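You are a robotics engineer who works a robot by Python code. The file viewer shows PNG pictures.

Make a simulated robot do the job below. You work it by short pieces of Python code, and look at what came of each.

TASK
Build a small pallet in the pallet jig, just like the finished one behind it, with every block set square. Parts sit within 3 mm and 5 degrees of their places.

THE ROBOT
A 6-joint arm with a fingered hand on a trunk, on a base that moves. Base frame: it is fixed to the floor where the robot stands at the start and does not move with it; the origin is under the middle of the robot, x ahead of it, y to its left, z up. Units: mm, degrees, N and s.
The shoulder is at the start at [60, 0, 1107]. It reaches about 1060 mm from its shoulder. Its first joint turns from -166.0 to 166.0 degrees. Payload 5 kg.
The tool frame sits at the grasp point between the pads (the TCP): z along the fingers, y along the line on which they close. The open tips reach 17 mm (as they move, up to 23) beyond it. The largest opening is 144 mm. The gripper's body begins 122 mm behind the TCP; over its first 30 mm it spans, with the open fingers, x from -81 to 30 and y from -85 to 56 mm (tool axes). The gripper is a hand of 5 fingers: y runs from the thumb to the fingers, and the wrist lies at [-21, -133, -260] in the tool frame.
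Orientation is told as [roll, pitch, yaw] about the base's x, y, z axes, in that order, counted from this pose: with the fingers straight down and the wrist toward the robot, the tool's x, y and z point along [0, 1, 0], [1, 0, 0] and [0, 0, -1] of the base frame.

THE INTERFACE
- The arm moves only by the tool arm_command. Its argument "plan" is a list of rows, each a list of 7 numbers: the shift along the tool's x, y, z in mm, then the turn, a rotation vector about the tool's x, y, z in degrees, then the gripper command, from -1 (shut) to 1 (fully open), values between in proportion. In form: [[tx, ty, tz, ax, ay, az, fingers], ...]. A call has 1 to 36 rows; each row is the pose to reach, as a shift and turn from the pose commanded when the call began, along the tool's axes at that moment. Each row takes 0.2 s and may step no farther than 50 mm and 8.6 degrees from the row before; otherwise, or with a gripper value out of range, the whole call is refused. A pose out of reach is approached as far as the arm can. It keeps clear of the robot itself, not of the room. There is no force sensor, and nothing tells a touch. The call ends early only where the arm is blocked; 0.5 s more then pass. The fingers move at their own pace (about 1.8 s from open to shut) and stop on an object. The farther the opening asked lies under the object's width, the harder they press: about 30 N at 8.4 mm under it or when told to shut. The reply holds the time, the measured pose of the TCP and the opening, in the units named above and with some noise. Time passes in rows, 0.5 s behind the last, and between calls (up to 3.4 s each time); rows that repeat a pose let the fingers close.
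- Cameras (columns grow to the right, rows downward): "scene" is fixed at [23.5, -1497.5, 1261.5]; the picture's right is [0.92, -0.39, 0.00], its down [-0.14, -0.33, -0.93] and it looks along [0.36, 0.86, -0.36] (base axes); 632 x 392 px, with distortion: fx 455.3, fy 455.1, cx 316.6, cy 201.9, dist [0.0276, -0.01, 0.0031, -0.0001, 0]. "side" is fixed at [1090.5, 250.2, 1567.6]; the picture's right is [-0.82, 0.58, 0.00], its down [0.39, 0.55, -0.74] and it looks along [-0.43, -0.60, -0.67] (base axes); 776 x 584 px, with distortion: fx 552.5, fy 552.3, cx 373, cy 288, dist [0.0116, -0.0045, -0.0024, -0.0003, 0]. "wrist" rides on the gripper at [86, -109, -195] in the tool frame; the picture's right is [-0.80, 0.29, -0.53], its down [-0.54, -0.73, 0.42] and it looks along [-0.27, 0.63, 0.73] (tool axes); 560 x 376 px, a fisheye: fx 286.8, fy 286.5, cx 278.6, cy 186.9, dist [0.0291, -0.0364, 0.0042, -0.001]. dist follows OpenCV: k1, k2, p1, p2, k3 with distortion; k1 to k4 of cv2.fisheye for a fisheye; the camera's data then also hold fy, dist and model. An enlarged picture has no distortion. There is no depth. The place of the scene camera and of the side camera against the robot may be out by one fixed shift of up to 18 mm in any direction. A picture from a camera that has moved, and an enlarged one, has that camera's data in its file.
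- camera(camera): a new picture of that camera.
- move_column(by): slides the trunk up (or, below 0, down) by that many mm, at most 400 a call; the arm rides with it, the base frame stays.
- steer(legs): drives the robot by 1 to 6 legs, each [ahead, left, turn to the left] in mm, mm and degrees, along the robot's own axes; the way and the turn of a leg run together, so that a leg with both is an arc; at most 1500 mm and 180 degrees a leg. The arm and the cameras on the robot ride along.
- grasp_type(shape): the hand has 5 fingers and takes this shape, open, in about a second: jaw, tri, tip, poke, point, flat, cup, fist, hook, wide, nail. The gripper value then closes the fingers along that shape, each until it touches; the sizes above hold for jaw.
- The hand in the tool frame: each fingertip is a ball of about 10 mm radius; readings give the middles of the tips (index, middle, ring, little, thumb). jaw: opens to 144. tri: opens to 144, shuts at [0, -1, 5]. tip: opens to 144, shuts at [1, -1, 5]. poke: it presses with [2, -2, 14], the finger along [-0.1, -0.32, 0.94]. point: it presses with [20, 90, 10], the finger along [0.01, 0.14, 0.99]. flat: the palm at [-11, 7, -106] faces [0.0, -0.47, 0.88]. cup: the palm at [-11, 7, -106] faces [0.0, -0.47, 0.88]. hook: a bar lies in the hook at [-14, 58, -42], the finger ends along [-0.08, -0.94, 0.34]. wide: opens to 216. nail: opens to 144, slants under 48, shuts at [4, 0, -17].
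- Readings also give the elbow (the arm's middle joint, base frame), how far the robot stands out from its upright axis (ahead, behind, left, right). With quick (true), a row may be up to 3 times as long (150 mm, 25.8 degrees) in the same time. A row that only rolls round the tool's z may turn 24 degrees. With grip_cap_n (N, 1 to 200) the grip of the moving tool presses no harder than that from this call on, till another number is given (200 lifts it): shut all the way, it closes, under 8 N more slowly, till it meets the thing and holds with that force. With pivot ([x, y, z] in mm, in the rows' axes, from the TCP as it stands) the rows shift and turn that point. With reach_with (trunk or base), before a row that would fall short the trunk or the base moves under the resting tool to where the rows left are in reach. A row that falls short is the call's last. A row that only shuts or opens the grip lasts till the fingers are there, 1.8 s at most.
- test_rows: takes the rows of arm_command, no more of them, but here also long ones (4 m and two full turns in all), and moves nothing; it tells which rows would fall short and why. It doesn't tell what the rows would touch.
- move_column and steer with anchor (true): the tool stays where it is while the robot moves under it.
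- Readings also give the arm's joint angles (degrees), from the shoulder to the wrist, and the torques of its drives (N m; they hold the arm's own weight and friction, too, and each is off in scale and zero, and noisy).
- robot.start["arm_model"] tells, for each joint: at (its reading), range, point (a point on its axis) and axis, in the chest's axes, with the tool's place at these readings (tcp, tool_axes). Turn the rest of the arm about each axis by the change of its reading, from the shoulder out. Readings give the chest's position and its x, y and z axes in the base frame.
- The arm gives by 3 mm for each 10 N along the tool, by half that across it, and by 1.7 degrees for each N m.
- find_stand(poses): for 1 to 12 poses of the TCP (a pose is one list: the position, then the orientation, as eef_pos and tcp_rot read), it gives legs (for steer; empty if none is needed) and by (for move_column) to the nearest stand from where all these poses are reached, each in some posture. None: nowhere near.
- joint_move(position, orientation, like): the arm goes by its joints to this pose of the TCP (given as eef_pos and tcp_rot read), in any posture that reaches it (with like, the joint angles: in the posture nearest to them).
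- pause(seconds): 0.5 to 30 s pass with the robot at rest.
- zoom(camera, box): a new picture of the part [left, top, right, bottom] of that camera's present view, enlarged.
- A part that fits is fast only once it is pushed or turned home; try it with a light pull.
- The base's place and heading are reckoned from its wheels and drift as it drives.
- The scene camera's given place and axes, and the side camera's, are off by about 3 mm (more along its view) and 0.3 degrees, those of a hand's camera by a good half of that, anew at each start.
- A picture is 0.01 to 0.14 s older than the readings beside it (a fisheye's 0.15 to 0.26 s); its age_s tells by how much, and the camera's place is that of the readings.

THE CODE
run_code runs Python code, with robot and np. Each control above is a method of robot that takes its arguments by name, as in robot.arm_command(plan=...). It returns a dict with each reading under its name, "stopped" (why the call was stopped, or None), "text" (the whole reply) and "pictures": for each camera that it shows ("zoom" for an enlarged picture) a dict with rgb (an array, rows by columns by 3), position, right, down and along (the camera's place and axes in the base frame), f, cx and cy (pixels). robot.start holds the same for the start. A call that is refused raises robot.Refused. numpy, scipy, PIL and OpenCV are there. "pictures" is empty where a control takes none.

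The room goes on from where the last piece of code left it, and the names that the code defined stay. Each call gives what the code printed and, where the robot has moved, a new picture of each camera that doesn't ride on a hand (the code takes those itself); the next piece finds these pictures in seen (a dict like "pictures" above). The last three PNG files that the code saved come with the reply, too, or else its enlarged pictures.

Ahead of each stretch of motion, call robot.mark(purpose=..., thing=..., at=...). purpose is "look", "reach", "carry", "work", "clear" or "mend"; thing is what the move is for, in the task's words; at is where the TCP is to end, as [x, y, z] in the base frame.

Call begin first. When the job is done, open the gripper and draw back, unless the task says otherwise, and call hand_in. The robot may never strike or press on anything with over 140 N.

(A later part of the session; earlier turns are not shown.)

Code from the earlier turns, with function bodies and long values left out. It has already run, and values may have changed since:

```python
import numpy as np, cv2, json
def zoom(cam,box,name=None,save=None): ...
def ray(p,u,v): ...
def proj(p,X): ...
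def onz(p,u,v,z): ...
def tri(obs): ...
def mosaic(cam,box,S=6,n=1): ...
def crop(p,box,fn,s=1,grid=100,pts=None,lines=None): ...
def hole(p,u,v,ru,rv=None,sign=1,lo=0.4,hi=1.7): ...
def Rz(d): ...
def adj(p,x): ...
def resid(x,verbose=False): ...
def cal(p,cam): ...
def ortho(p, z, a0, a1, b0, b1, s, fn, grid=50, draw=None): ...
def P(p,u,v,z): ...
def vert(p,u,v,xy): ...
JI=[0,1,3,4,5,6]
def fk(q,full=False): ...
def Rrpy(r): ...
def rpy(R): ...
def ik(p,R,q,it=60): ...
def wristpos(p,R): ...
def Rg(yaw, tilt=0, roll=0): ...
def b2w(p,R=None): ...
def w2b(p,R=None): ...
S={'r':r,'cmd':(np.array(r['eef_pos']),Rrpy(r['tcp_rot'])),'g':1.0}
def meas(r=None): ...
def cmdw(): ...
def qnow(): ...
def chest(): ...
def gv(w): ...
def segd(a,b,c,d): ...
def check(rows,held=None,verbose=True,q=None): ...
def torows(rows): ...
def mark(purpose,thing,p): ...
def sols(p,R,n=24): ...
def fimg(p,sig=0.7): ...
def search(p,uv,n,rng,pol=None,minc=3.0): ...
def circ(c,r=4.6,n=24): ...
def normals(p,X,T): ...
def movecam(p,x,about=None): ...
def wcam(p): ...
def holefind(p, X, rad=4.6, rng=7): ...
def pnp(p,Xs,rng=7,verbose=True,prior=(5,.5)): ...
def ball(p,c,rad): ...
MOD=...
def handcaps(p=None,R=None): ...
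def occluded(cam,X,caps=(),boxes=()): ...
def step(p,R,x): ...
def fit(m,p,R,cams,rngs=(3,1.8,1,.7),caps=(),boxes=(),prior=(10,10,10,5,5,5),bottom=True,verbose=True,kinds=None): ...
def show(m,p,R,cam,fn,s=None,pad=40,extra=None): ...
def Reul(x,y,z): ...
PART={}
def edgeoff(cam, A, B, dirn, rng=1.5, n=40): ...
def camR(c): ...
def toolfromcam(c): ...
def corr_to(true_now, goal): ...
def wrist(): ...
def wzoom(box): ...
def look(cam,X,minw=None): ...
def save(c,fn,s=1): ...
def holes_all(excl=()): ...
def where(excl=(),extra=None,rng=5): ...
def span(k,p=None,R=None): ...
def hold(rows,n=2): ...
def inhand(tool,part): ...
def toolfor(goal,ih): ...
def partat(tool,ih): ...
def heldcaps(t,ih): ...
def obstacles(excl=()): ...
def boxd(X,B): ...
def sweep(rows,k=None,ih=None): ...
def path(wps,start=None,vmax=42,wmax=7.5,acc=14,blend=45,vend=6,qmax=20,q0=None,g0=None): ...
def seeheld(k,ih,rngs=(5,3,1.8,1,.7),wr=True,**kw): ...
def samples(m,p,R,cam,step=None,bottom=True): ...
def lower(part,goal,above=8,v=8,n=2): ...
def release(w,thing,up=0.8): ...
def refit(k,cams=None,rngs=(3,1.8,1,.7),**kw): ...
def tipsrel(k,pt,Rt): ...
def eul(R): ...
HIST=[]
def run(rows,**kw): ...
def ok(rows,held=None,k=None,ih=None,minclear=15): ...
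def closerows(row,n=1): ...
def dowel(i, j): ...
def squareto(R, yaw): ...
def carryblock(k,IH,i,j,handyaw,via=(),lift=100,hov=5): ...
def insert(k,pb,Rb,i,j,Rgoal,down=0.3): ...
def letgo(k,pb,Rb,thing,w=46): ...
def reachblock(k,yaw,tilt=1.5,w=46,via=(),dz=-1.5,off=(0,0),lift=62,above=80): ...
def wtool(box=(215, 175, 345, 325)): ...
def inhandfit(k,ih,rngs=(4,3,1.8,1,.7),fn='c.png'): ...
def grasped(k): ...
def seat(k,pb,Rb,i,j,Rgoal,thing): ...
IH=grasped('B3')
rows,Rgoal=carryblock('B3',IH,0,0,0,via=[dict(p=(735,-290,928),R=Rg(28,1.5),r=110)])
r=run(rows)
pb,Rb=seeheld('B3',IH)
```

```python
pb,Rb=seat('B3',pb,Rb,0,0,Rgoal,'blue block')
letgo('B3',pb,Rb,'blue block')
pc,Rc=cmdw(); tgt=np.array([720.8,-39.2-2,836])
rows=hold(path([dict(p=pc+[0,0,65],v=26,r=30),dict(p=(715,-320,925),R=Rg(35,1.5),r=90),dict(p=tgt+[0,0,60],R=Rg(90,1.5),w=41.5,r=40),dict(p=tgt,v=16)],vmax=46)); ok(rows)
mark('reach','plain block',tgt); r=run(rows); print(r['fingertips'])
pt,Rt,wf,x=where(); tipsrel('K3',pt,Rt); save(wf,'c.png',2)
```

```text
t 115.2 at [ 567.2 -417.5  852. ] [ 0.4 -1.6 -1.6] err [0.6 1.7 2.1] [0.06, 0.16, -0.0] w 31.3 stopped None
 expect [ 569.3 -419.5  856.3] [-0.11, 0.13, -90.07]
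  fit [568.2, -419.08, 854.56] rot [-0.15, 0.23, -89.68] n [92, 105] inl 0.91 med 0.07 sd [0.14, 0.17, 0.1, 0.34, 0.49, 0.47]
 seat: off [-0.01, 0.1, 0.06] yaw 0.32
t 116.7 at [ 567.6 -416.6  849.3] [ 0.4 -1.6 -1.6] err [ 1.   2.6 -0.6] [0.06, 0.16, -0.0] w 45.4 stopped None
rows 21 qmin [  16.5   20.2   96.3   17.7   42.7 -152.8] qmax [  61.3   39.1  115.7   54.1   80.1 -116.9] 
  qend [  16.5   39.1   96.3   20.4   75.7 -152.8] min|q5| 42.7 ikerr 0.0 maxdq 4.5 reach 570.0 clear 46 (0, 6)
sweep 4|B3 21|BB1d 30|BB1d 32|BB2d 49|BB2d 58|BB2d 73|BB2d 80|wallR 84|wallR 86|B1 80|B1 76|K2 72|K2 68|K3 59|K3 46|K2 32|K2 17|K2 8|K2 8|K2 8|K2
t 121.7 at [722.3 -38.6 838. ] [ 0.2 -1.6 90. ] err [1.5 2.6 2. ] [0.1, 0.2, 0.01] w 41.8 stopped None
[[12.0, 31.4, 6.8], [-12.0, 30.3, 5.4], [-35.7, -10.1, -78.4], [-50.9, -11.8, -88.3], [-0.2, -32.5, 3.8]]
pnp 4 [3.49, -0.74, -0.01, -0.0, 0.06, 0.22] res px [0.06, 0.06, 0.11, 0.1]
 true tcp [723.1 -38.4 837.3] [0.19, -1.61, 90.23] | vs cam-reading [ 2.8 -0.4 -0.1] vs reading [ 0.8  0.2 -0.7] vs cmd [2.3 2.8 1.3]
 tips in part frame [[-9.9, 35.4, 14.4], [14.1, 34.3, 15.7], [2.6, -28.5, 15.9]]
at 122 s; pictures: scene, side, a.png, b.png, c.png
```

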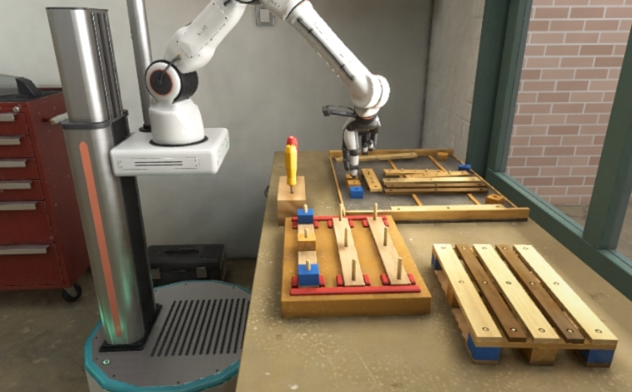

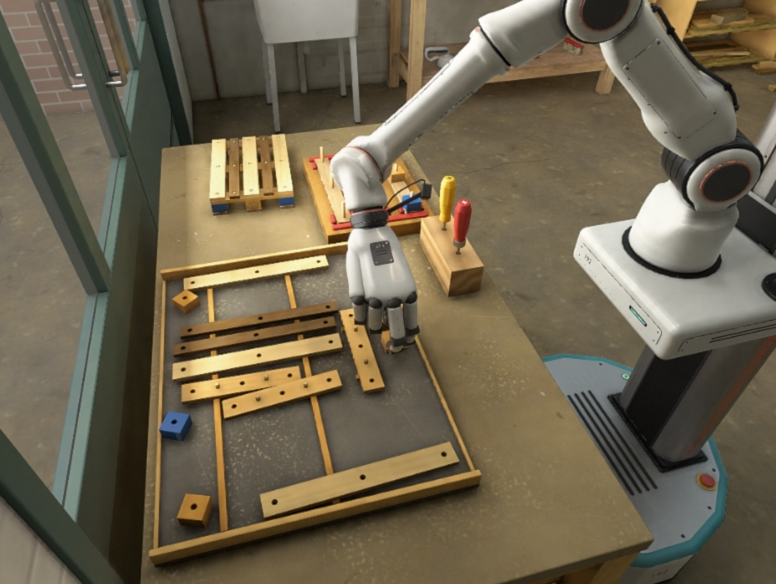

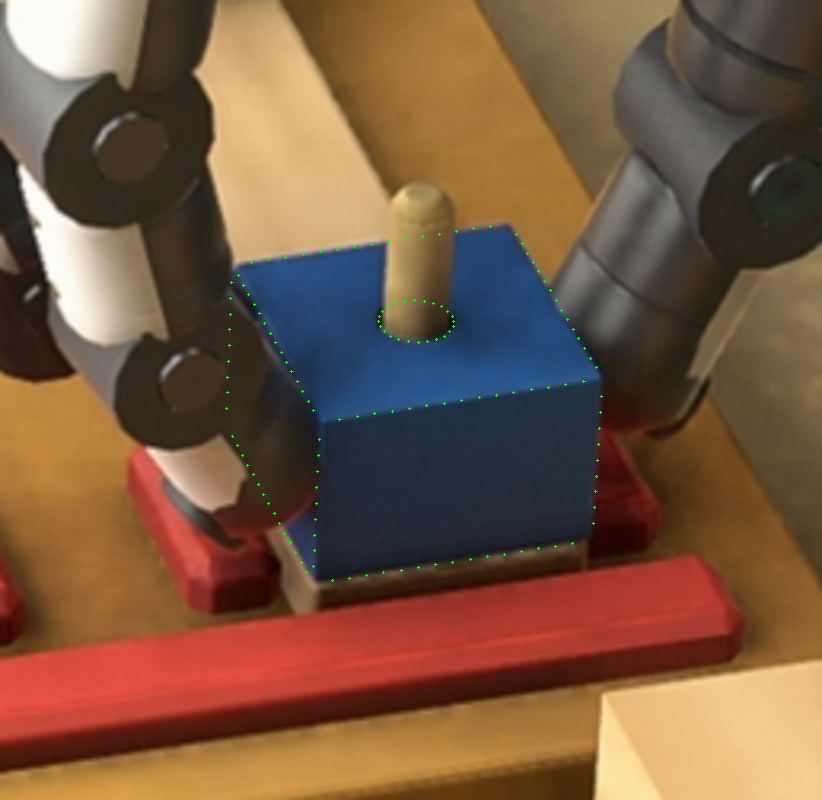

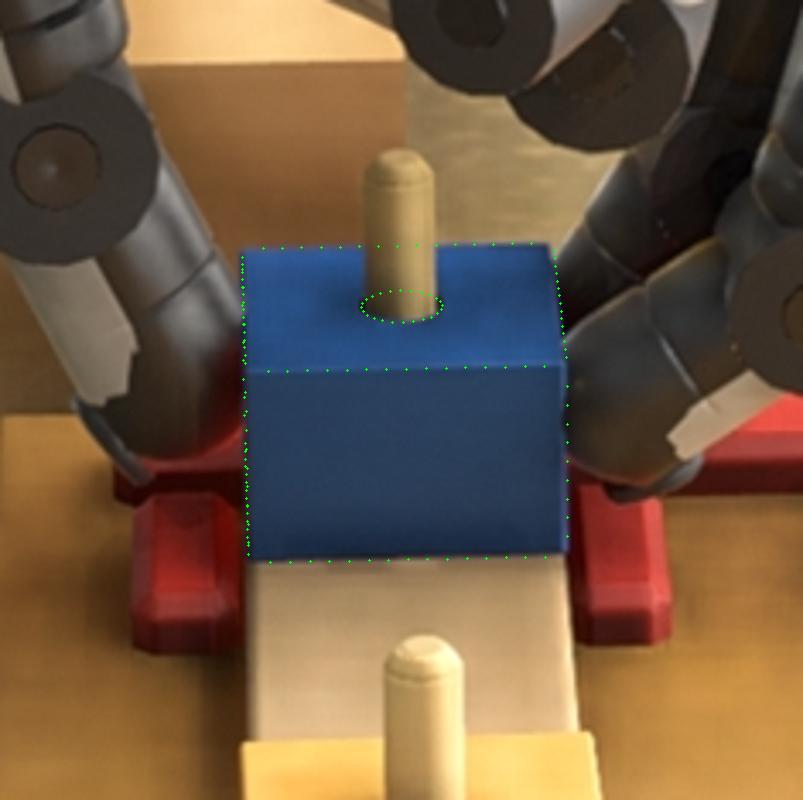

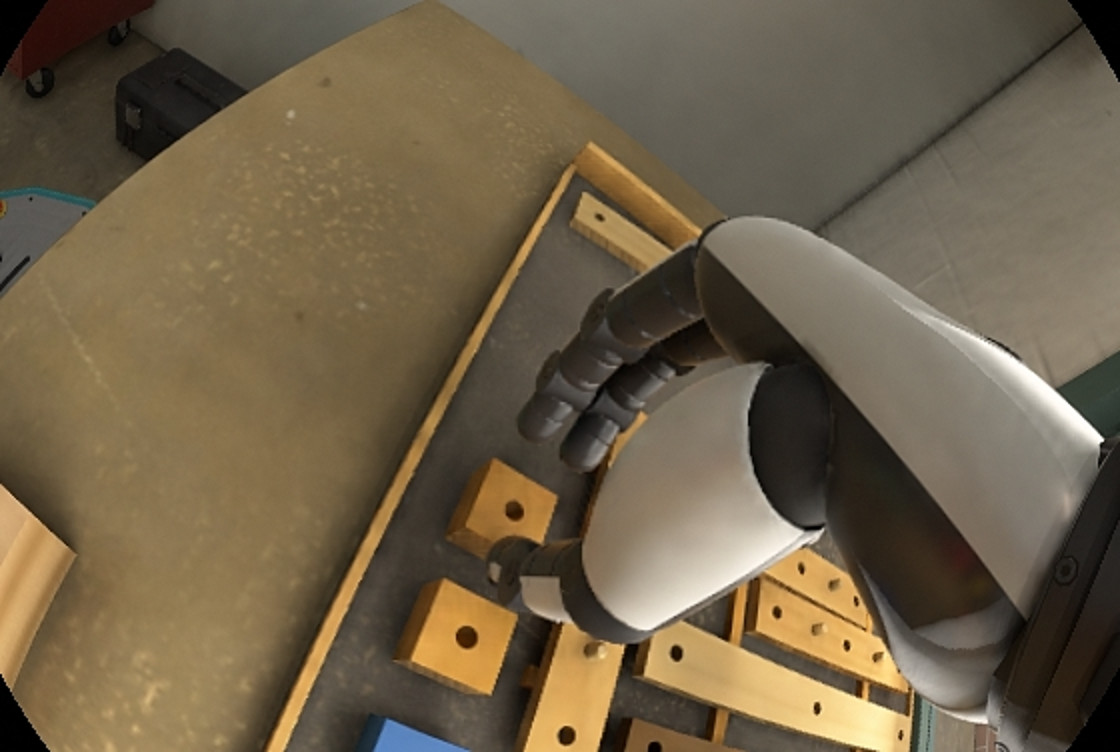

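```python
g=corr_to((pt,Rt),(np.array([720.6,-38.6,815.8]),Rg(90,1.5)))
rows=path([dict(p=g[0]+[0,-.7,9],R=g[1],v=12,r=3),dict(p=g[0],v=6)],vend=3,acc=6)
mark('reach','plain block',g[0]); r=run(rows+closerows(rows[-1],2),grip_cap_n=14); print(r['fingertips'])
PART['K3']=('K',PART['K3'][1]+[0,2.5,0],PART['K3'][2])
IH=grasped('K3')
rows,Rgoal=carryblock('K3',IH,1,2,0,via=[dict(p=(715,-360,928),R=Rg(40,1.5),r=110)])
```

```text
t 123.8 at [718.  -40.5 815.2] [ 0.1 -1.5 89.9] err [-0.3  0.9  0.8] [0.11, 0.29, 0.14] w 29.2 stopped None
[[11.7, 24.3, 5.8], [-12.0, 26.4, 5.7], [-34.3, -9.8, -81.0], [-52.3, -10.7, -90.1], [0.4, -28.0, 4.9]]
 in hand  fit [-2.33, -1.33, -0.6] rot [178.45, 0.15, 178.6] n [93] inl 0.99 med 0.06 sd [0.76, 1.08, 1.94, 1.54, 0.69, 0.67]
 tips in part frame [[-13.4, 26.1, -5.7], [10.3, 27.7, -5.6], [-3.4, -26.4, -6.2]]
hover [ 649.5 -681.6  901.4] [ 0.2 -1.5 -1.5]
rows 23 qmin [  16.7   30.5   37.4   16.8   73.4 -153.5] qmax [ 65.6  66.   97.5  23.3  81.5 -98.4] 
  qend [ 65.6  66.   37.6  18.1  74.7 -98.7] min|q5| 73.4 ikerr 0.0 maxdq 8.4 reach 749.0 clear 65 (0, 7)
sweep 7|K2|12.5|floor 26|K2|27.2|K2 52|K2|47.0|K2 74|K2|66.1|K2 85|K2|76.7|K2 86|K2|78.6|B1 88|B1|80.4|B1 91|B1|84.9|B1 90|wallR|81.4|wallR 85|wallR|76.6|wallR 66|BB3d|49.3|BB3d 45|BB3d|32.9|BB3d 40|BB3d|34.7|BB3d 52|BB3d|55.4|BB3d 40|BB2d|33.7|BB2d 40|BB2d|29.1|BB2d 59|BB2d|47.5|BB2d 48|BB2d|30.7|BB2d 40|BB2d|26.4|BB2d 30|BB2d|15.4|BB2d 23|BB2d|5.5|BB2d 23|BB2d|5.5|BB2d 23|BB2d|5.5|BB2d
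at 124 s; pictures: scene, side, c.png
```

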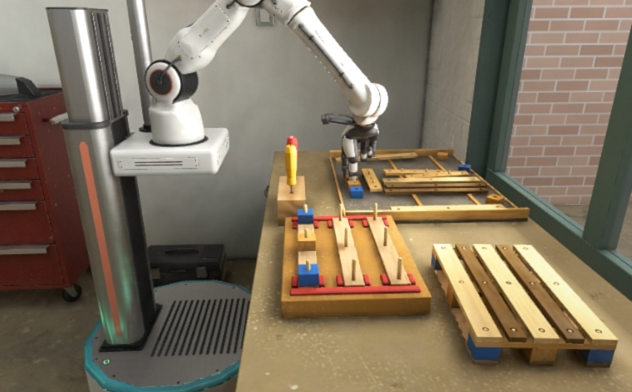

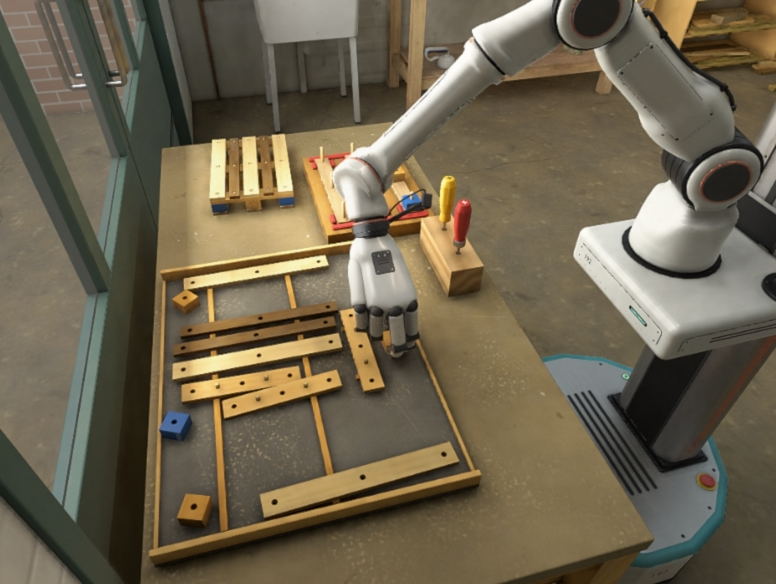

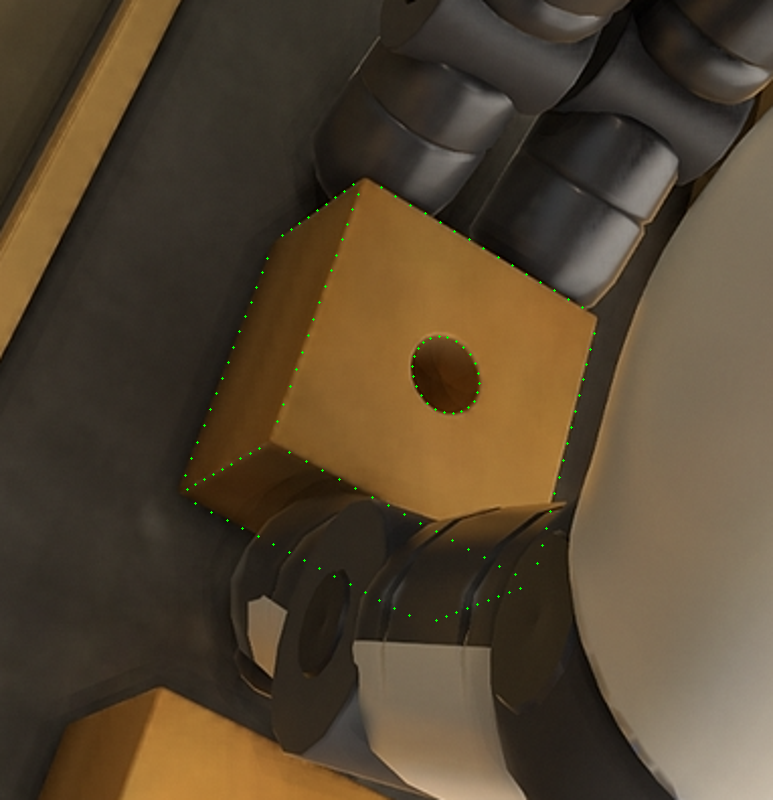

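```python
mark('carry','plain block',rows[-1][0]); r=run(rows); print(r['fingertips'])
pb,Rb=seeheld('K3',IH); cams=S['cams']
refit('BB2'); print('dowel',dowel(1,2))
cp,cR=chest()
def qof(p,R,q): return ik(cR.T@(p-cp),cR.T@R,q,it=30)[0]
for h in HIST:
    rws=h['rows']; q=np.array(h['r']['joint angles'])[JI]; qe=qof(*rws[-1][:2],q); qm=qof(*meas(h['r']),qe)
    Q=[qe]
    for p_,R_,g_ in rws[::-1][1:]+[h['c0']+(0,)]: Q.append(qof(p_,R_,Q[-1]))
    Q=np.array(Q[::-1]); last=np.zeros(6)
    for j in range(6):
        d=np.diff(Q[:,j]); d=d[np.abs(d)>1e-3]
        if len(d):
            sg=np.sign(d[-1]); k=len(d)-1
            while k>=0 and np.sign(d[k])==sg: k-=1
            last[j]=d[k+1:].sum()
    print('t%5.1f'%h['r']['time_s'],'err',' '.join('%5.2f'%x for x in qm-qe),'| rd',' '.join('%5.2f'%x for x in q-qe),'| last',' '.join('%6.1f'%x for x in last))
```

```text
t 129.2 at [ 650.7 -681.7  903.1] [ 0.4 -1.4 -1.3] err [ 1.2 -0.1  1.7] [0.22, 0.14, 0.2] w 28.7 stopped None
[[12.6, 24.3, 5.9], [-13.2, 25.6, 6.1], [-35.1, -5.8, -93.5], [-52.7, -6.5, -100.0], [0.4, -27.1, 3.9]]
 expect [ 649.3 -684.   903.7] [-0.14, 0.22, -89.9]
  fit [651.87, -682.58, 903.02] rot [-0.04, 0.85, -91.16] n [94, 107] inl 0.96 med 0.08 sd [0.14, 0.2, 0.1, 0.39, 0.54, 0.53]
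BB2  fit [649.77, -550.99, 831.08] rot [-0.32, 0.02, 89.78] n [361, 142] inl 0.94 med 0.13 sd [0.12, 0.43, 0.25, 0.08, 0.26, 0.04]
dowel [ 649.3 -682.7  831. ]
t 46.0 err -0.09 -0.06 -0.21 -0.38  0.40  0.11 | rd -0.14 -0.12 -0.13 -0.45  0.14  0.35 | last   -0.1   -0.2    0.3    0.1   -0.4    0.4
t 47.7 err -0.18 -0.14 -0.12 -0.31  0.27  0.41 | rd -0.24 -0.01 -0.23 -0.45  0.25  0.55 | last    0.0    0.0    0.0    0.0    0.0    0.0
t 50.8 err -0.12 -0.23  0.32  0.13 -0.04  0.10 | rd -0.26 -0.09  0.09 -0.21  0.03  0.30 | last   -0.1   -0.4    0.6    0.3   -0.3   -0.1
t 57.4 err -0.01  0.42 -0.74 -0.13  0.40 -0.04 | rd  0.03  0.11 -0.06 -0.03  0.16 -0.23 | last  -65.3   36.5  -50.2    1.4   -2.4    0.1
t 58.6 err -0.11  0.08 -0.36 -0.23  0.43 -0.15 | rd  0.02  0.19 -0.41 -0.26  0.47 -0.23 | last    0.3    1.9   -0.4    0.9   -1.4   -0.6
t 59.9 err -0.08  0.10 -0.44 -0.28  0.52 -0.16 | rd  0.02  0.23 -0.48 -0.38  0.51 -0.31 | last    0.0    0.1   -0.0    0.0   -0.0   -0.0
t 65.9 err -0.01  0.12 -0.45 -0.78  0.56  0.57 | rd -0.08  0.21 -0.46 -0.75  0.43  0.51 | last   53.1    9.3   -6.3    4.9  -47.1   -3.9
t 66.9 err -0.11  0.10 -0.34 -0.74  0.43  0.54 | rd -0.16  0.16 -0.33 -0.72  0.30  0.69 | last   -0.0    0.7   -0.0    1.7   -1.6   -1.7
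t 68.6 err -0.20  0.03 -0.34 -0.99  0.38  1.09 | rd -0.19  0.05 -0.26 -0.88  0.21  0.97 | last    0.0    0.1   -0.1    0.0   -0.0   -0.1
t 71.7 err -0.12  0.24 -0.68 -1.16  0.53  1.14 | rd -0.19  0.08 -0.40 -0.80  0.22  0.86 | last    0.2    0.2   -0.4   -0.3    0.3    0.0
t 76.2 err -0.21  0.06  0.06  0.47  0.07 -0.23 | rd -0.29  0.10 -0.16  0.11 -0.14  0.27 | last  -15.0    8.6   -0.3   45.8  -19.6  -29.4
t 79.5 err -0.10 -0.43  0.38  0.08 -0.21  0.26 | rd -0.21 -0.40  0.46  0.16 -0.47  0.28 | last   30.7   16.7    0.1    1.2   -0.9  -15.7
t 81.5 err -0.02 -0.18 -0.04 -0.45  0.43  0.38 | rd -0.12 -0.00 -0.12 -0.35  0.24  0.33 | last   -0.0    4.5    0.6    5.2   -3.1   -7.0
t 83.2 err -0.03 -0.13 -0.13 -0.53  0.52  0.34 | rd -0.22 -0.00 -0.13 -0.35  0.24  0.33 | last    0.0    0.0    0.0    0.0    0.0    0.0
t 90.3 err -0.23 -0.29  0.06  0.04 -0.01  0.39 | rd  0.14 -0.07  0.02  0.10  0.22 -0.15 | last    0.0   10.9   -2.5    5.5   -6.3  -29.2
t 96.6 err -0.20 -0.46  0.72 -0.01 -0.50  0.37 | rd -0.19 -0.42  0.50 -0.24 -0.27  0.60 | last   67.2   30.7    0.2    0.9   -1.4   -0.3
t 98.4 err -0.13  0.21 -0.54 -0.62  0.58  0.48 | rd -0.25 -0.01 -0.17 -0.42  0.16  0.61 | last   -0.0    3.6    0.8    3.4   -3.7   -2.8
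t 99.9 err -0.13 -0.05 -0.01 -0.28  0.26  0.24 | rd -0.25 -0.01 -0.07 -0.42  0.06  0.51 | last    0.0    0.0    0.0    0.0    0.0    0.0
t107.8 err -0.26  0.22 -0.38  0.07 -0.04  0.15 | rd -0.09  0.07 -0.08  0.14 -0.00 -0.12 | last    0.0   17.3  -14.2    3.3   -5.0  -34.5
t113.3 err -0.10 -0.31  0.42  0.18 -0.23 -0.02 | rd -0.34 -0.11  0.08 -0.25 -0.23  0.48 | last   63.2    2.0   35.7   30.8  -37.4   -2.9
t115.2 err -0.22 -0.37  0.12 -0.47 -0.06  0.75 | rd -0.34 -0.05 -0.11 -0.70 -0.08  0.86 | last   -0.0    5.6   -0.0    8.5   -3.4   -8.5
t116.7 err -0.31 -0.11  0.23  0.11 -0.29  0.27 | rd -0.34  0.05 -0.11 -0.50 -0.18  0.66 | last    0.0    0.0    0.0    0.0    0.0    0.0
t121.7 err -0.27  0.04 -0.38 -0.15  0.38  0.41 | rd -0.20  0.16 -0.32 -0.03  0.24  0.34 | last  -44.9    8.5   -0.0    2.7   -4.4  -35.7
t123.8 err -0.09  0.10 -0.25 -0.33  0.47  0.15 | rd  0.01  0.37 -0.65 -0.52  0.77  0.13 | last   -0.1    1.8   -0.0    1.8   -2.5   -1.0
t129.2 err -0.08  0.73 -1.61 -0.78  1.19  0.28 | rd -0.20  0.53 -1.01 -0.56  0.68  0.25 | last   48.9   35.2    0.3    0.6   -1.3   -0.3
at 129 s; pictures: scene, side, a.png, b.png
```

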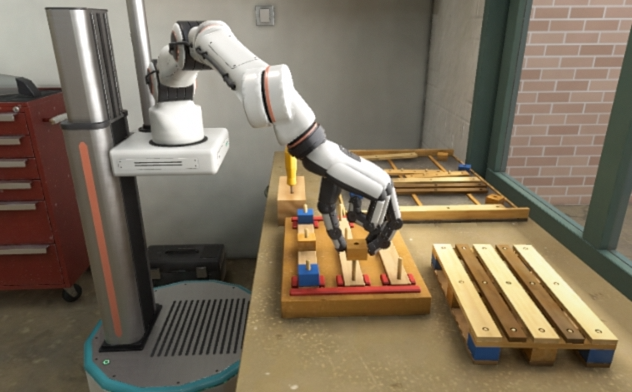

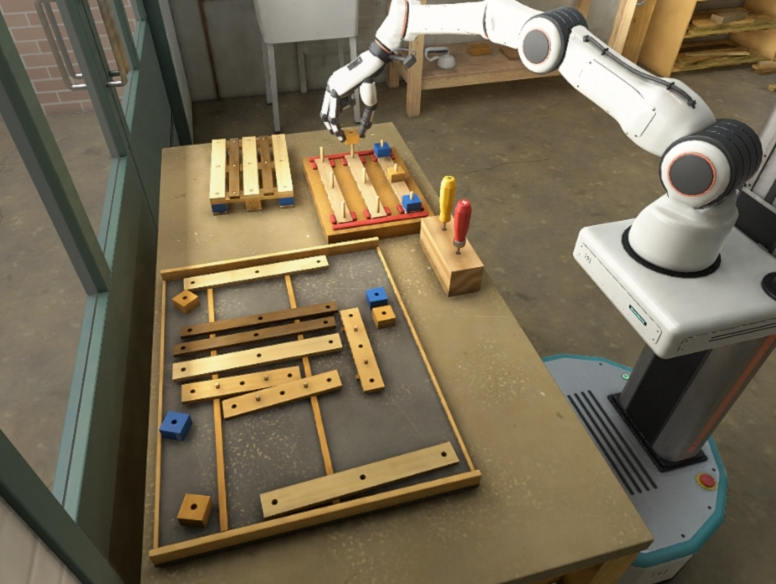

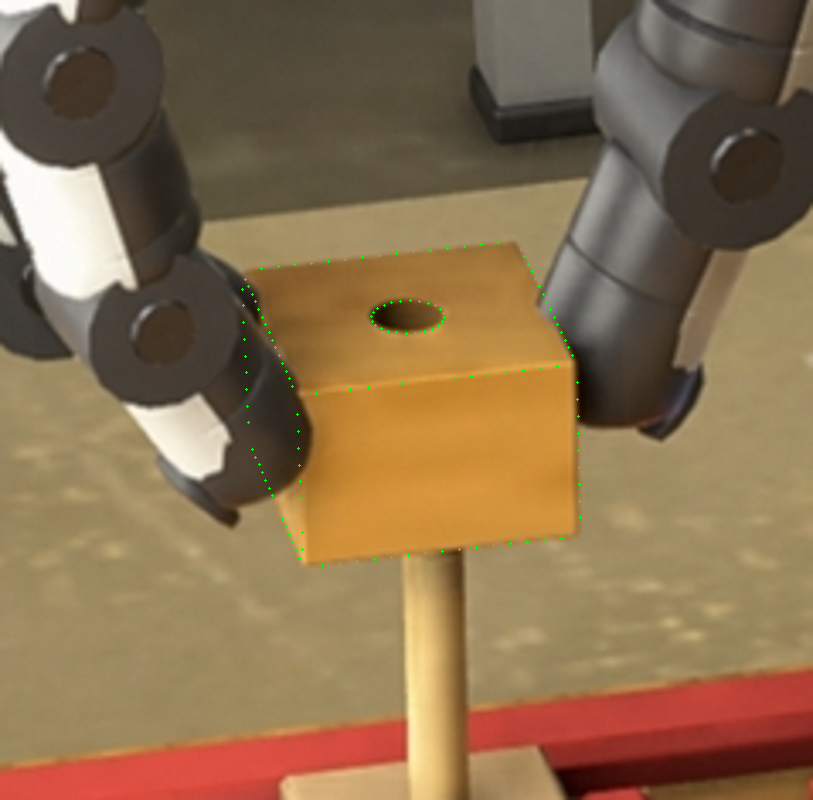

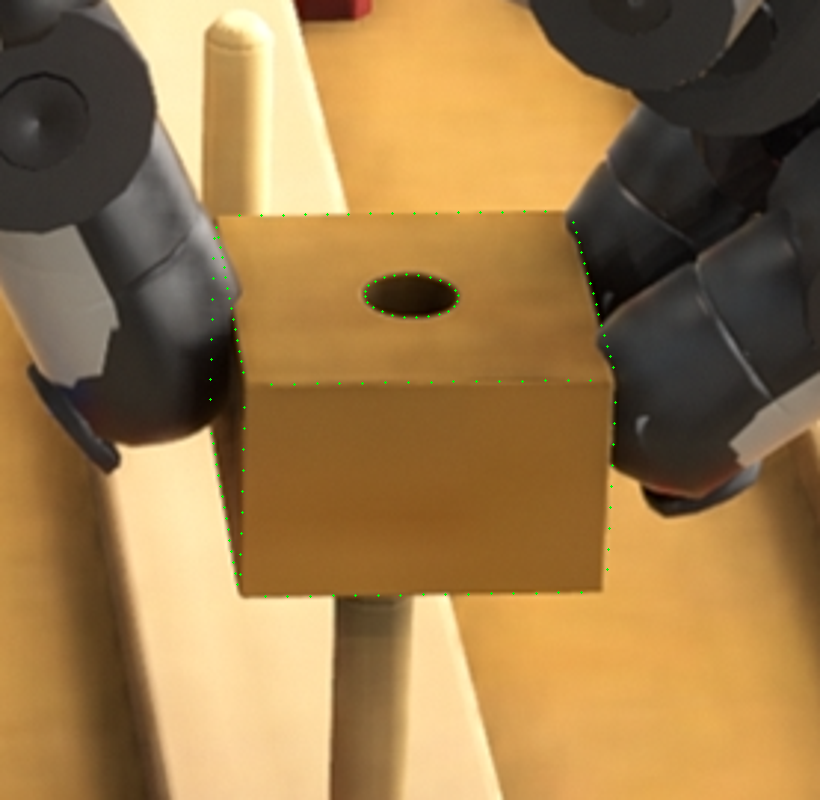

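```python
pb,Rb=seat('K3',pb,Rb,1,2,Rgoal,'plain block')
letgo('K3',pb,Rb,'plain block')
refit('K2'); refit('B1')
pc,Rc=cmdw(); tgt=PART['K2'][1]+[-1,3.6-1.8,18]
rows=hold(path([dict(p=pc+[0,0,65],v=26,r=30),dict(p=(715,-380,925),R=Rg(40,1.5),r=90),dict(p=tgt+[0,0,60],R=Rg(90,1.5),w=41.5,r=40),dict(p=tgt,v=16)],vmax=46)); ok(rows)
mark('reach','plain block',tgt); r=run(rows); print(r['fingertips'])
pt,Rt,wf,x=where(); tipsrel('K2',pt,Rt); save(wf,'c.png',2)
```

```text
t 131.0 at [ 648.3 -680.9  852.1] [-0.6 -1.2 -0.5] err [ 1.4  0.9 -0.6] [0.07, 0.39, -0.09] w 28.7 stopped None
 expect [ 649.4 -681.8  852. ] [-0.24, -0.15, -90.39]
  fit [649.44, -682.21, 854.53] rot [-0.09, -0.06, -90.74] n [84, 102] inl 0.95 med 0.07 sd [0.13, 0.18, 0.1, 0.39, 0.52, 0.43]
 seat: off [0.18, 0.54, 0.03] yaw -0.74
t 132.7 at [ 649.6 -679.5  853.3] [-0.6 -1.2 -0.5] err [2.7 2.4 0.6] [0.07, 0.39, -0.09] w 44.3 stopped None
K2  fit [719.68, -110.28, 813.39] rot [0.05, 0.19, 1.47] n [141] inl 0.99 med 0.04 sd [1.0, 3.5, 3.63, 0.58, 0.58, 0.44]
B1  fit [719.08, -167.84, 811.22] rot [-0.02, 0.31, -0.09] n [125] inl 1.00 med 0.05 sd [1.09, 4.09, 3.94, 0.57, 0.56, 0.45]
rows 23 qmin [  22.9   35.9   39.6   12.6   71.  -157.3] qmax [  65.6   67.3   91.8   22.4   85.6 -100.7] 
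  qend [  22.9   42.1   91.7   15.2   80.7 -157.3] min|q5| 71.0 ikerr 0.0 maxdq 8.1 reach 746.0 clear 61 (20, 7)
sweep 4|K3 21|BB2d 35|BB2d 48|BB2d 48|BB3d 34|BB2d 40|BB2d 40|BB3d 35|BB3d 45|BB2d 65|BB3d 74|wallR 78|wallR 79|B1 74|K2 67|K2 56|K2 44|K2 30|K2 16|K2 8|K2 8|K2 8|K2
t 138.1 at [ 718.6 -106.7  830.7] [ 0.1 -1.5 90.2] err [-0.1  1.7 -0.7] [-0.0, 0.1, 0.2] w 40.5 stopped None
[[12.7, 31.6, 5.5], [-12.9, 30.5, 5.8], [-34.8, -9.6, -78.8], [-51.9, -11.9, -87.3], [0.9, -33.3, 5.4]]
pnp 4 [0.03, -7.1, -2.96, 0.7, -0.37, -0.09] res px [4.18, 0.01, 0.09, 1.17]
 true tcp [ 717.5 -111.2  830.2] [-0.16, -2.24, 90.22] | vs cam-reading [ 1.4 -4.9 -1. ] vs reading [-1.1 -4.5 -0.5] vs cmd [-1.2 -2.7 -1.2]
 tips in part frame [[-14.3, 31.2, 12.4], [11.3, 29.5, 12.2], [-3.9, -33.9, 10.1]]
at 138 s; pictures: scene, side, a.png, b.png, c.png
```

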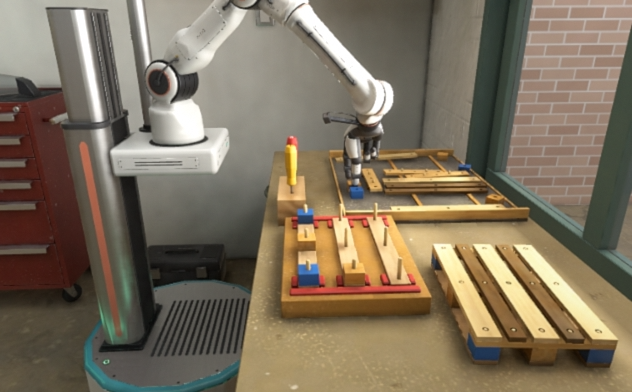

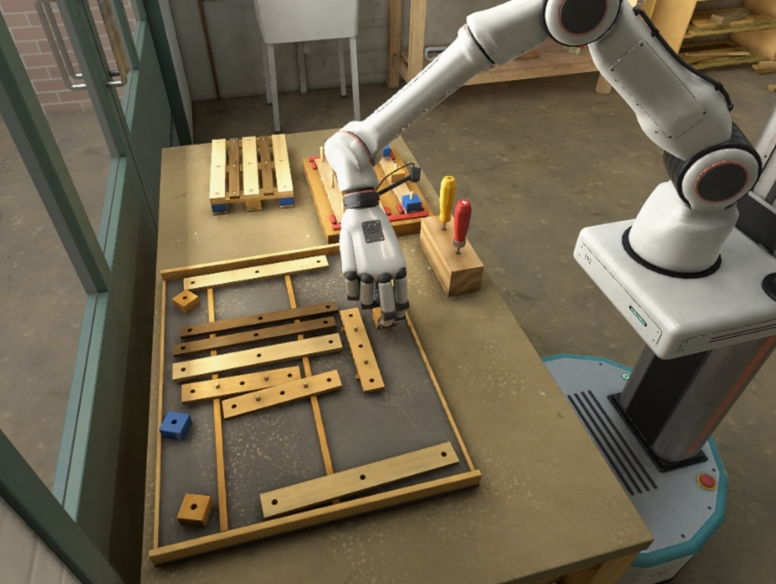

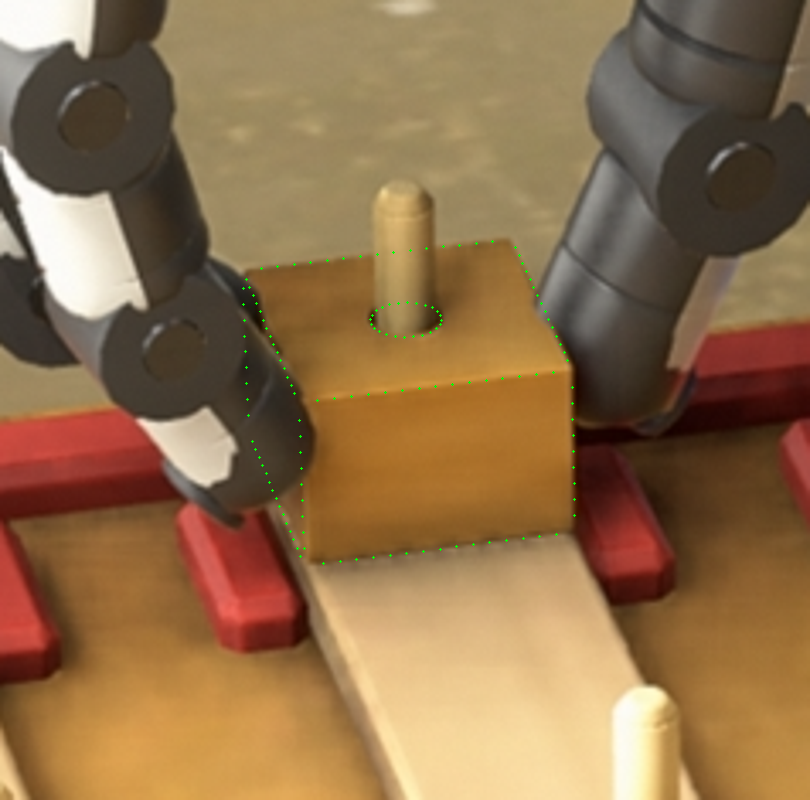

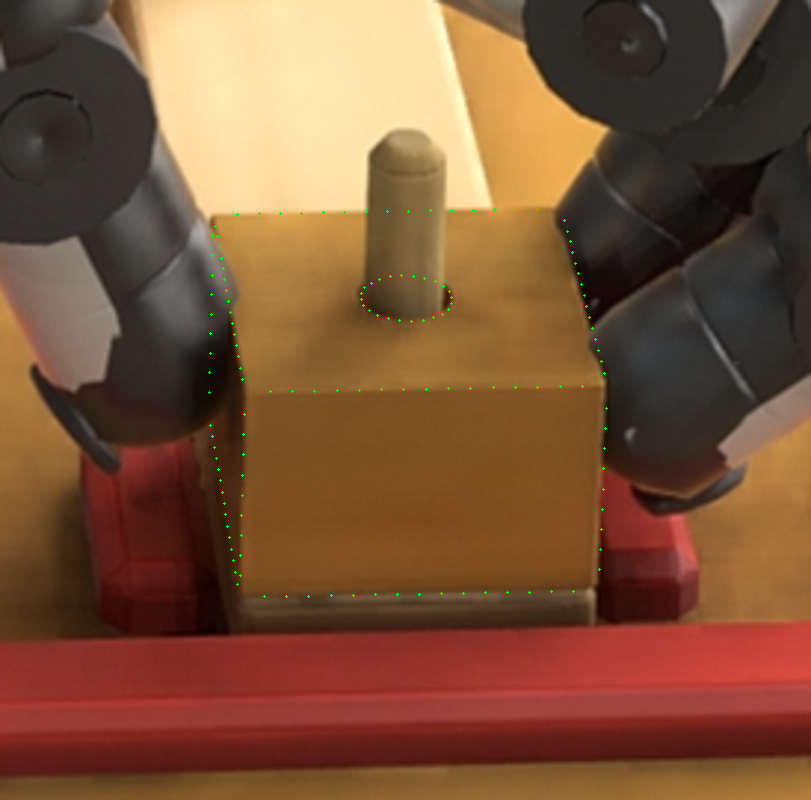

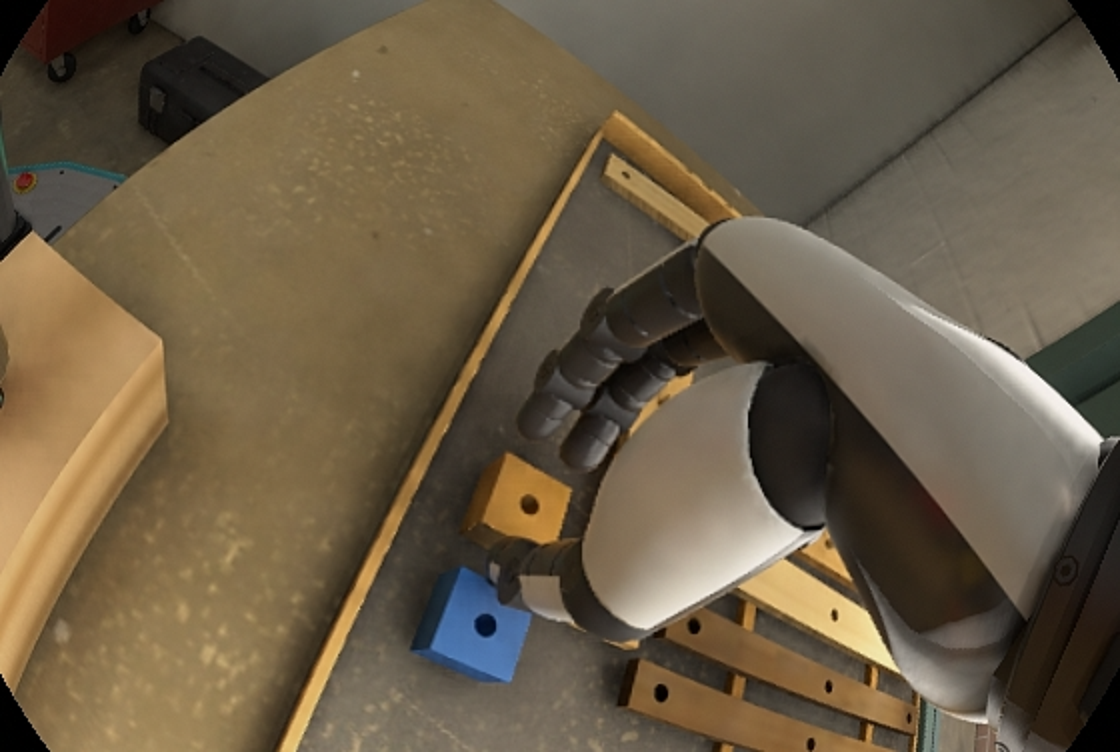

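```python
FLAT=(6,6,.02,.01,.01,6)
def flatfit(k,z,cams=None,guess=None,rngs=(3,1.8,1,.7)):
    t,p,R=PART[k]; p=np.array(guess if guess is not None else p,float); p[2]=z; PART[k]=(t,p,Rz(eul(R)[2]))
    return refit(k,cams,rngs=rngs,prior=FLAT)
PART['K2']=('K',np.array([720.7,-106.8,816.95]),Rz(1.47)); PART['B1']=('K',np.array([720.6,-161.9,816.95]),Rz(-.1))
pt,Rt,wf,x=where()
zb=look('scene',span('B1'))
flatfit('B1',816.95,[zb,wf]); flatfit('K2',816.95,[wf]); tipsrel('K2',pt,Rt)
show(MOD['K'],*PART['B1'][1:],zb,'b.png',pad=100); save(wzoom([200,200,330,350]),'c.png',1.3)
```

```text
pnp 4 [4.41, -0.12, -2.9, 0.31, -0.25, 0.3] res px [3.23, 0.04, 0.24, 1.57]
 true tcp [ 720.6 -105.   829.3] [-0.04, -1.84, 90.61] | vs cam-reading [ 4.6  1.3 -1.9] vs reading [ 2.1  1.8 -1.4] vs cmd [ 2.   3.5 -2.1]
B1  fit [721.05, -162.53, 816.05] rot [0.0, 0.0, 1.59] n [131, 121] inl 0.84 med 0.11 sd [0.13, 0.17, 0.17, 0.03, 0.03, 0.41]
K2  fit [721.17, -106.83, 816.95] rot [-0.0, -0.0, 1.65] n [98] inl 0.80 med 0.11 sd [0.15, 0.19, 0.06, 0.03, 0.03, 0.69]
 tips in part frame [[-12.6, 33.8, 7.8], [13.0, 32.3, 7.5], [-2.0, -31.2, 5.9]]
at 138 s; pictures: b.png, c.png
```

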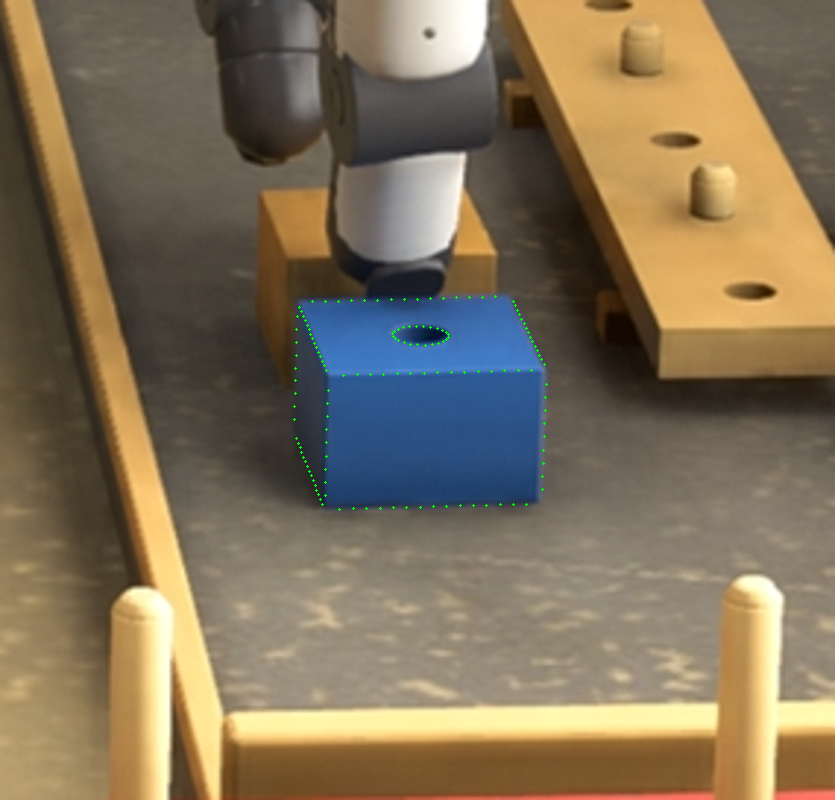

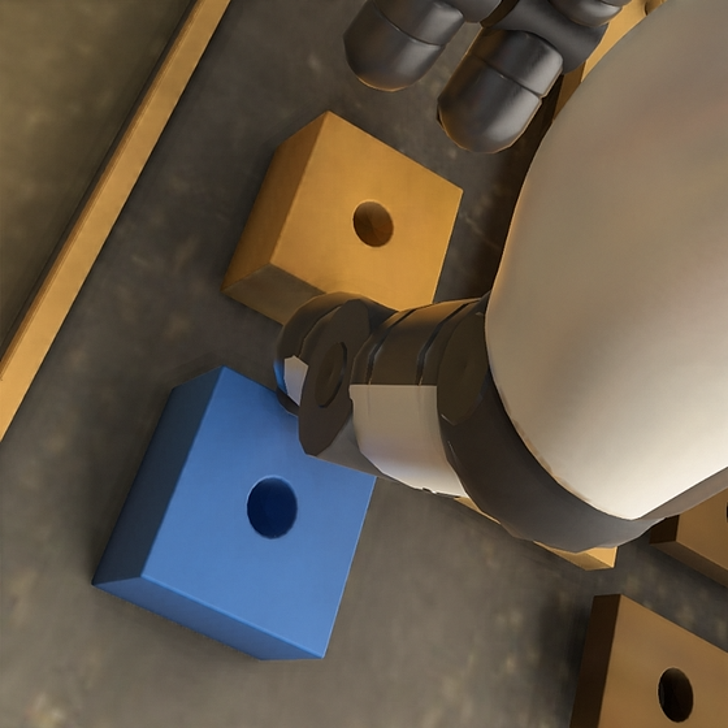

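```python
pc,Rc=cmdw(); g=pc+[0.8,4.5,-12.3]
rows=path([dict(p=pc+[0.5,3.2,-3],v=5,r=2),dict(p=g,v=6)],vend=3,acc=6)
mark('reach','plain block',g); r=run(rows+closerows(rows[-1],2),grip_cap_n=14); print(r['fingertips'])
PART['K2']=('K',cmdw()[0]*[1,1,0]+[1,1,816.95],PART['K2'][2])
IH=grasped('K2')
rows,Rgoal=carryblock('K2',IH,1,1,0,via=[dict(p=(710,-350,928),R=Rg(40,1.5),r=110)])
```

```text
t 140.0 at [ 718.6 -102.7  820. ] [ 0.1 -1.5 90.2] err [-0.9  1.3  0.9] [-0.0, 0.1, 0.2] w 29.5 stopped None
[[11.7, 26.7, 6.6], [-11.9, 26.7, 6.2], [-35.3, -10.1, -82.3], [-50.9, -11.4, -91.3], [0.2, -27.3, 4.4]]
 in hand  fit [-1.47, -1.24, 3.27] rot [178.79, -0.06, 178.92] n [96] inl 0.94 med 0.06 sd [0.72, 1.03, 1.9, 1.58, 0.7, 0.65]
 tips in part frame [[-12.6, 28.2, -2.7], [11.0, 27.8, -2.3], [-2.2, -26.0, -1.7]]
hover [ 649.8 -550.5  905.3] [-0.  -1.2 -1.2]
rows 20 qmin [  22.7   33.5   80.3   11.8   54.3 -157.2] qmax [  60.5   42.    91.9   32.7   87.5 -102.9] 
  qend [  60.5   41.6   80.5   32.7   54.3 -103.5] min|q5| 54.3 ikerr 0.0 maxdq 5.5 reach 636.0 clear 61 (0, 7)
sweep 8|B1|13.4|floor 31|B1|27.0|B1 57|B1|48.0|B1 80|B1|67.6|B1 90|B1|78.0|B1 91|B1|79.5|B1 94|B1|84.2|B1 92|wallR|80.0|wallR 85|wallR|73.1|wallR 74|BB2d|62.5|BB3d 51|BB2d|42.0|BB3d 40|BB3d|30.3|BB3d 46|BB3d|30.9|BB2d 62|BB3d|51.2|BB2d 49|BB2d|29.3|BB2d 43|BB2d|26.3|BB2d 34|BB2d|15.4|BB2d 26|BB2d|5.5|BB2d 26|BB2d|5.5|BB2d 26|BB2d|5.5|BB2d
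at 140 s; pictures: scene, side, c.png
```

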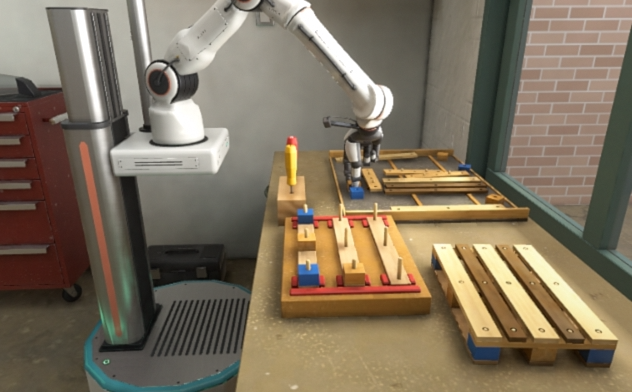

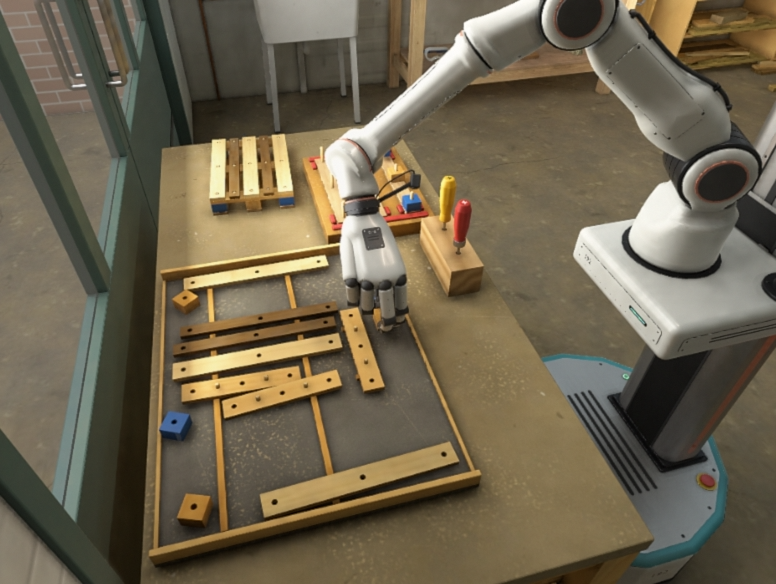

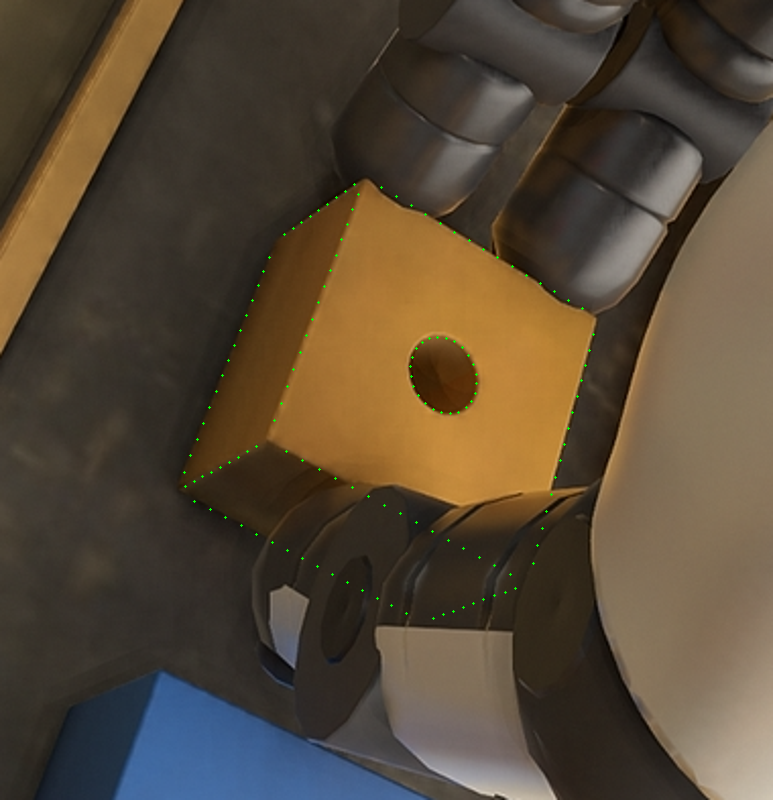

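```python
pc,Rc=cmdw(); g=pc+[0.5,1.5,-4.2]
mark('mend','plain block',g); r=run([(pc,Rc,gv(39)),(pc+[.3,1,-2],Rc,gv(39)),(g,Rc,gv(39)),(g,Rc,gv(39)),(g,Rc,-1.)],grip_cap_n=14); print(r['fingertips'])
PART['K2']=('K',cmdw()[0]*[1,1,0]+[1,1,816.95],PART['K2'][2])
IH=grasped('K2')
rows,Rgoal=carryblock('K2',IH,1,1,0,via=[dict(p=(710,-350,928),R=Rg(40,1.5),r=110)])
```

```text
t 142.8 at [ 720.3 -100.8  815.4] [ 0.1 -1.5 90.1] err [0.3 1.7 0.5] [-0.0, 0.1, 0.1] w 29.0 stopped None
[[13.7, 23.6, 5.7], [-12.5, 24.4, 5.7], [-34.8, -10.6, -84.6], [-50.8, -9.7, -93.6], [0.3, -28.2, 3.5]]
 in hand  fit [-0.77, -0.9, -1.89] rot [178.48, 0.76, 179.03] n [91] inl 0.99 med 0.05 sd [0.69, 1.0, 1.78, 1.4, 0.69, 0.61]
 tips in part frame [[-14.2, 24.9, -6.7], [12.1, 25.3, -7.1], [-1.6, -27.1, -6.1]]
hover [ 649.5 -551.2  900.1] [ 0.8 -1.5 -1.1]
rows 20 qmin [  22.5   33.7   79.6   12.1   55.2 -157.2] qmax [  60.8   42.6   91.9   33.    87.  -103.5] 
  qend [  60.8   42.6   79.8   33.    55.2 -104.2] min|q5| 55.2 ikerr 0.0 maxdq 5.4 reach 638.0 clear 60 (0, 7)
sweep 7|B1|14.3|floor 27|B1|29.0|B1 53|B1|49.7|B1 76|B1|69.0|B1 87|B1|79.7|B1 88|B1|81.6|B1 92|B1|86.4|B1 90|wallR|84.1|wallR 84|wallR|77.4|wallR 74|BB2d|65.1|BB3d 50|BB2d|45.2|BB3d 39|BB3d|33.7|BB3d 44|BB3d|33.2|BB2d 60|BB3d|52.2|BB2d 45|BB2d|30.1|BB2d 38|BB2d|26.5|BB2d 30|BB2d|15.4|BB2d 22|BB2d|5.5|BB2d 22|BB2d|5.5|BB2d 22|BB2d|5.5|BB2d
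at 143 s; pictures: scene, side, c.png
```

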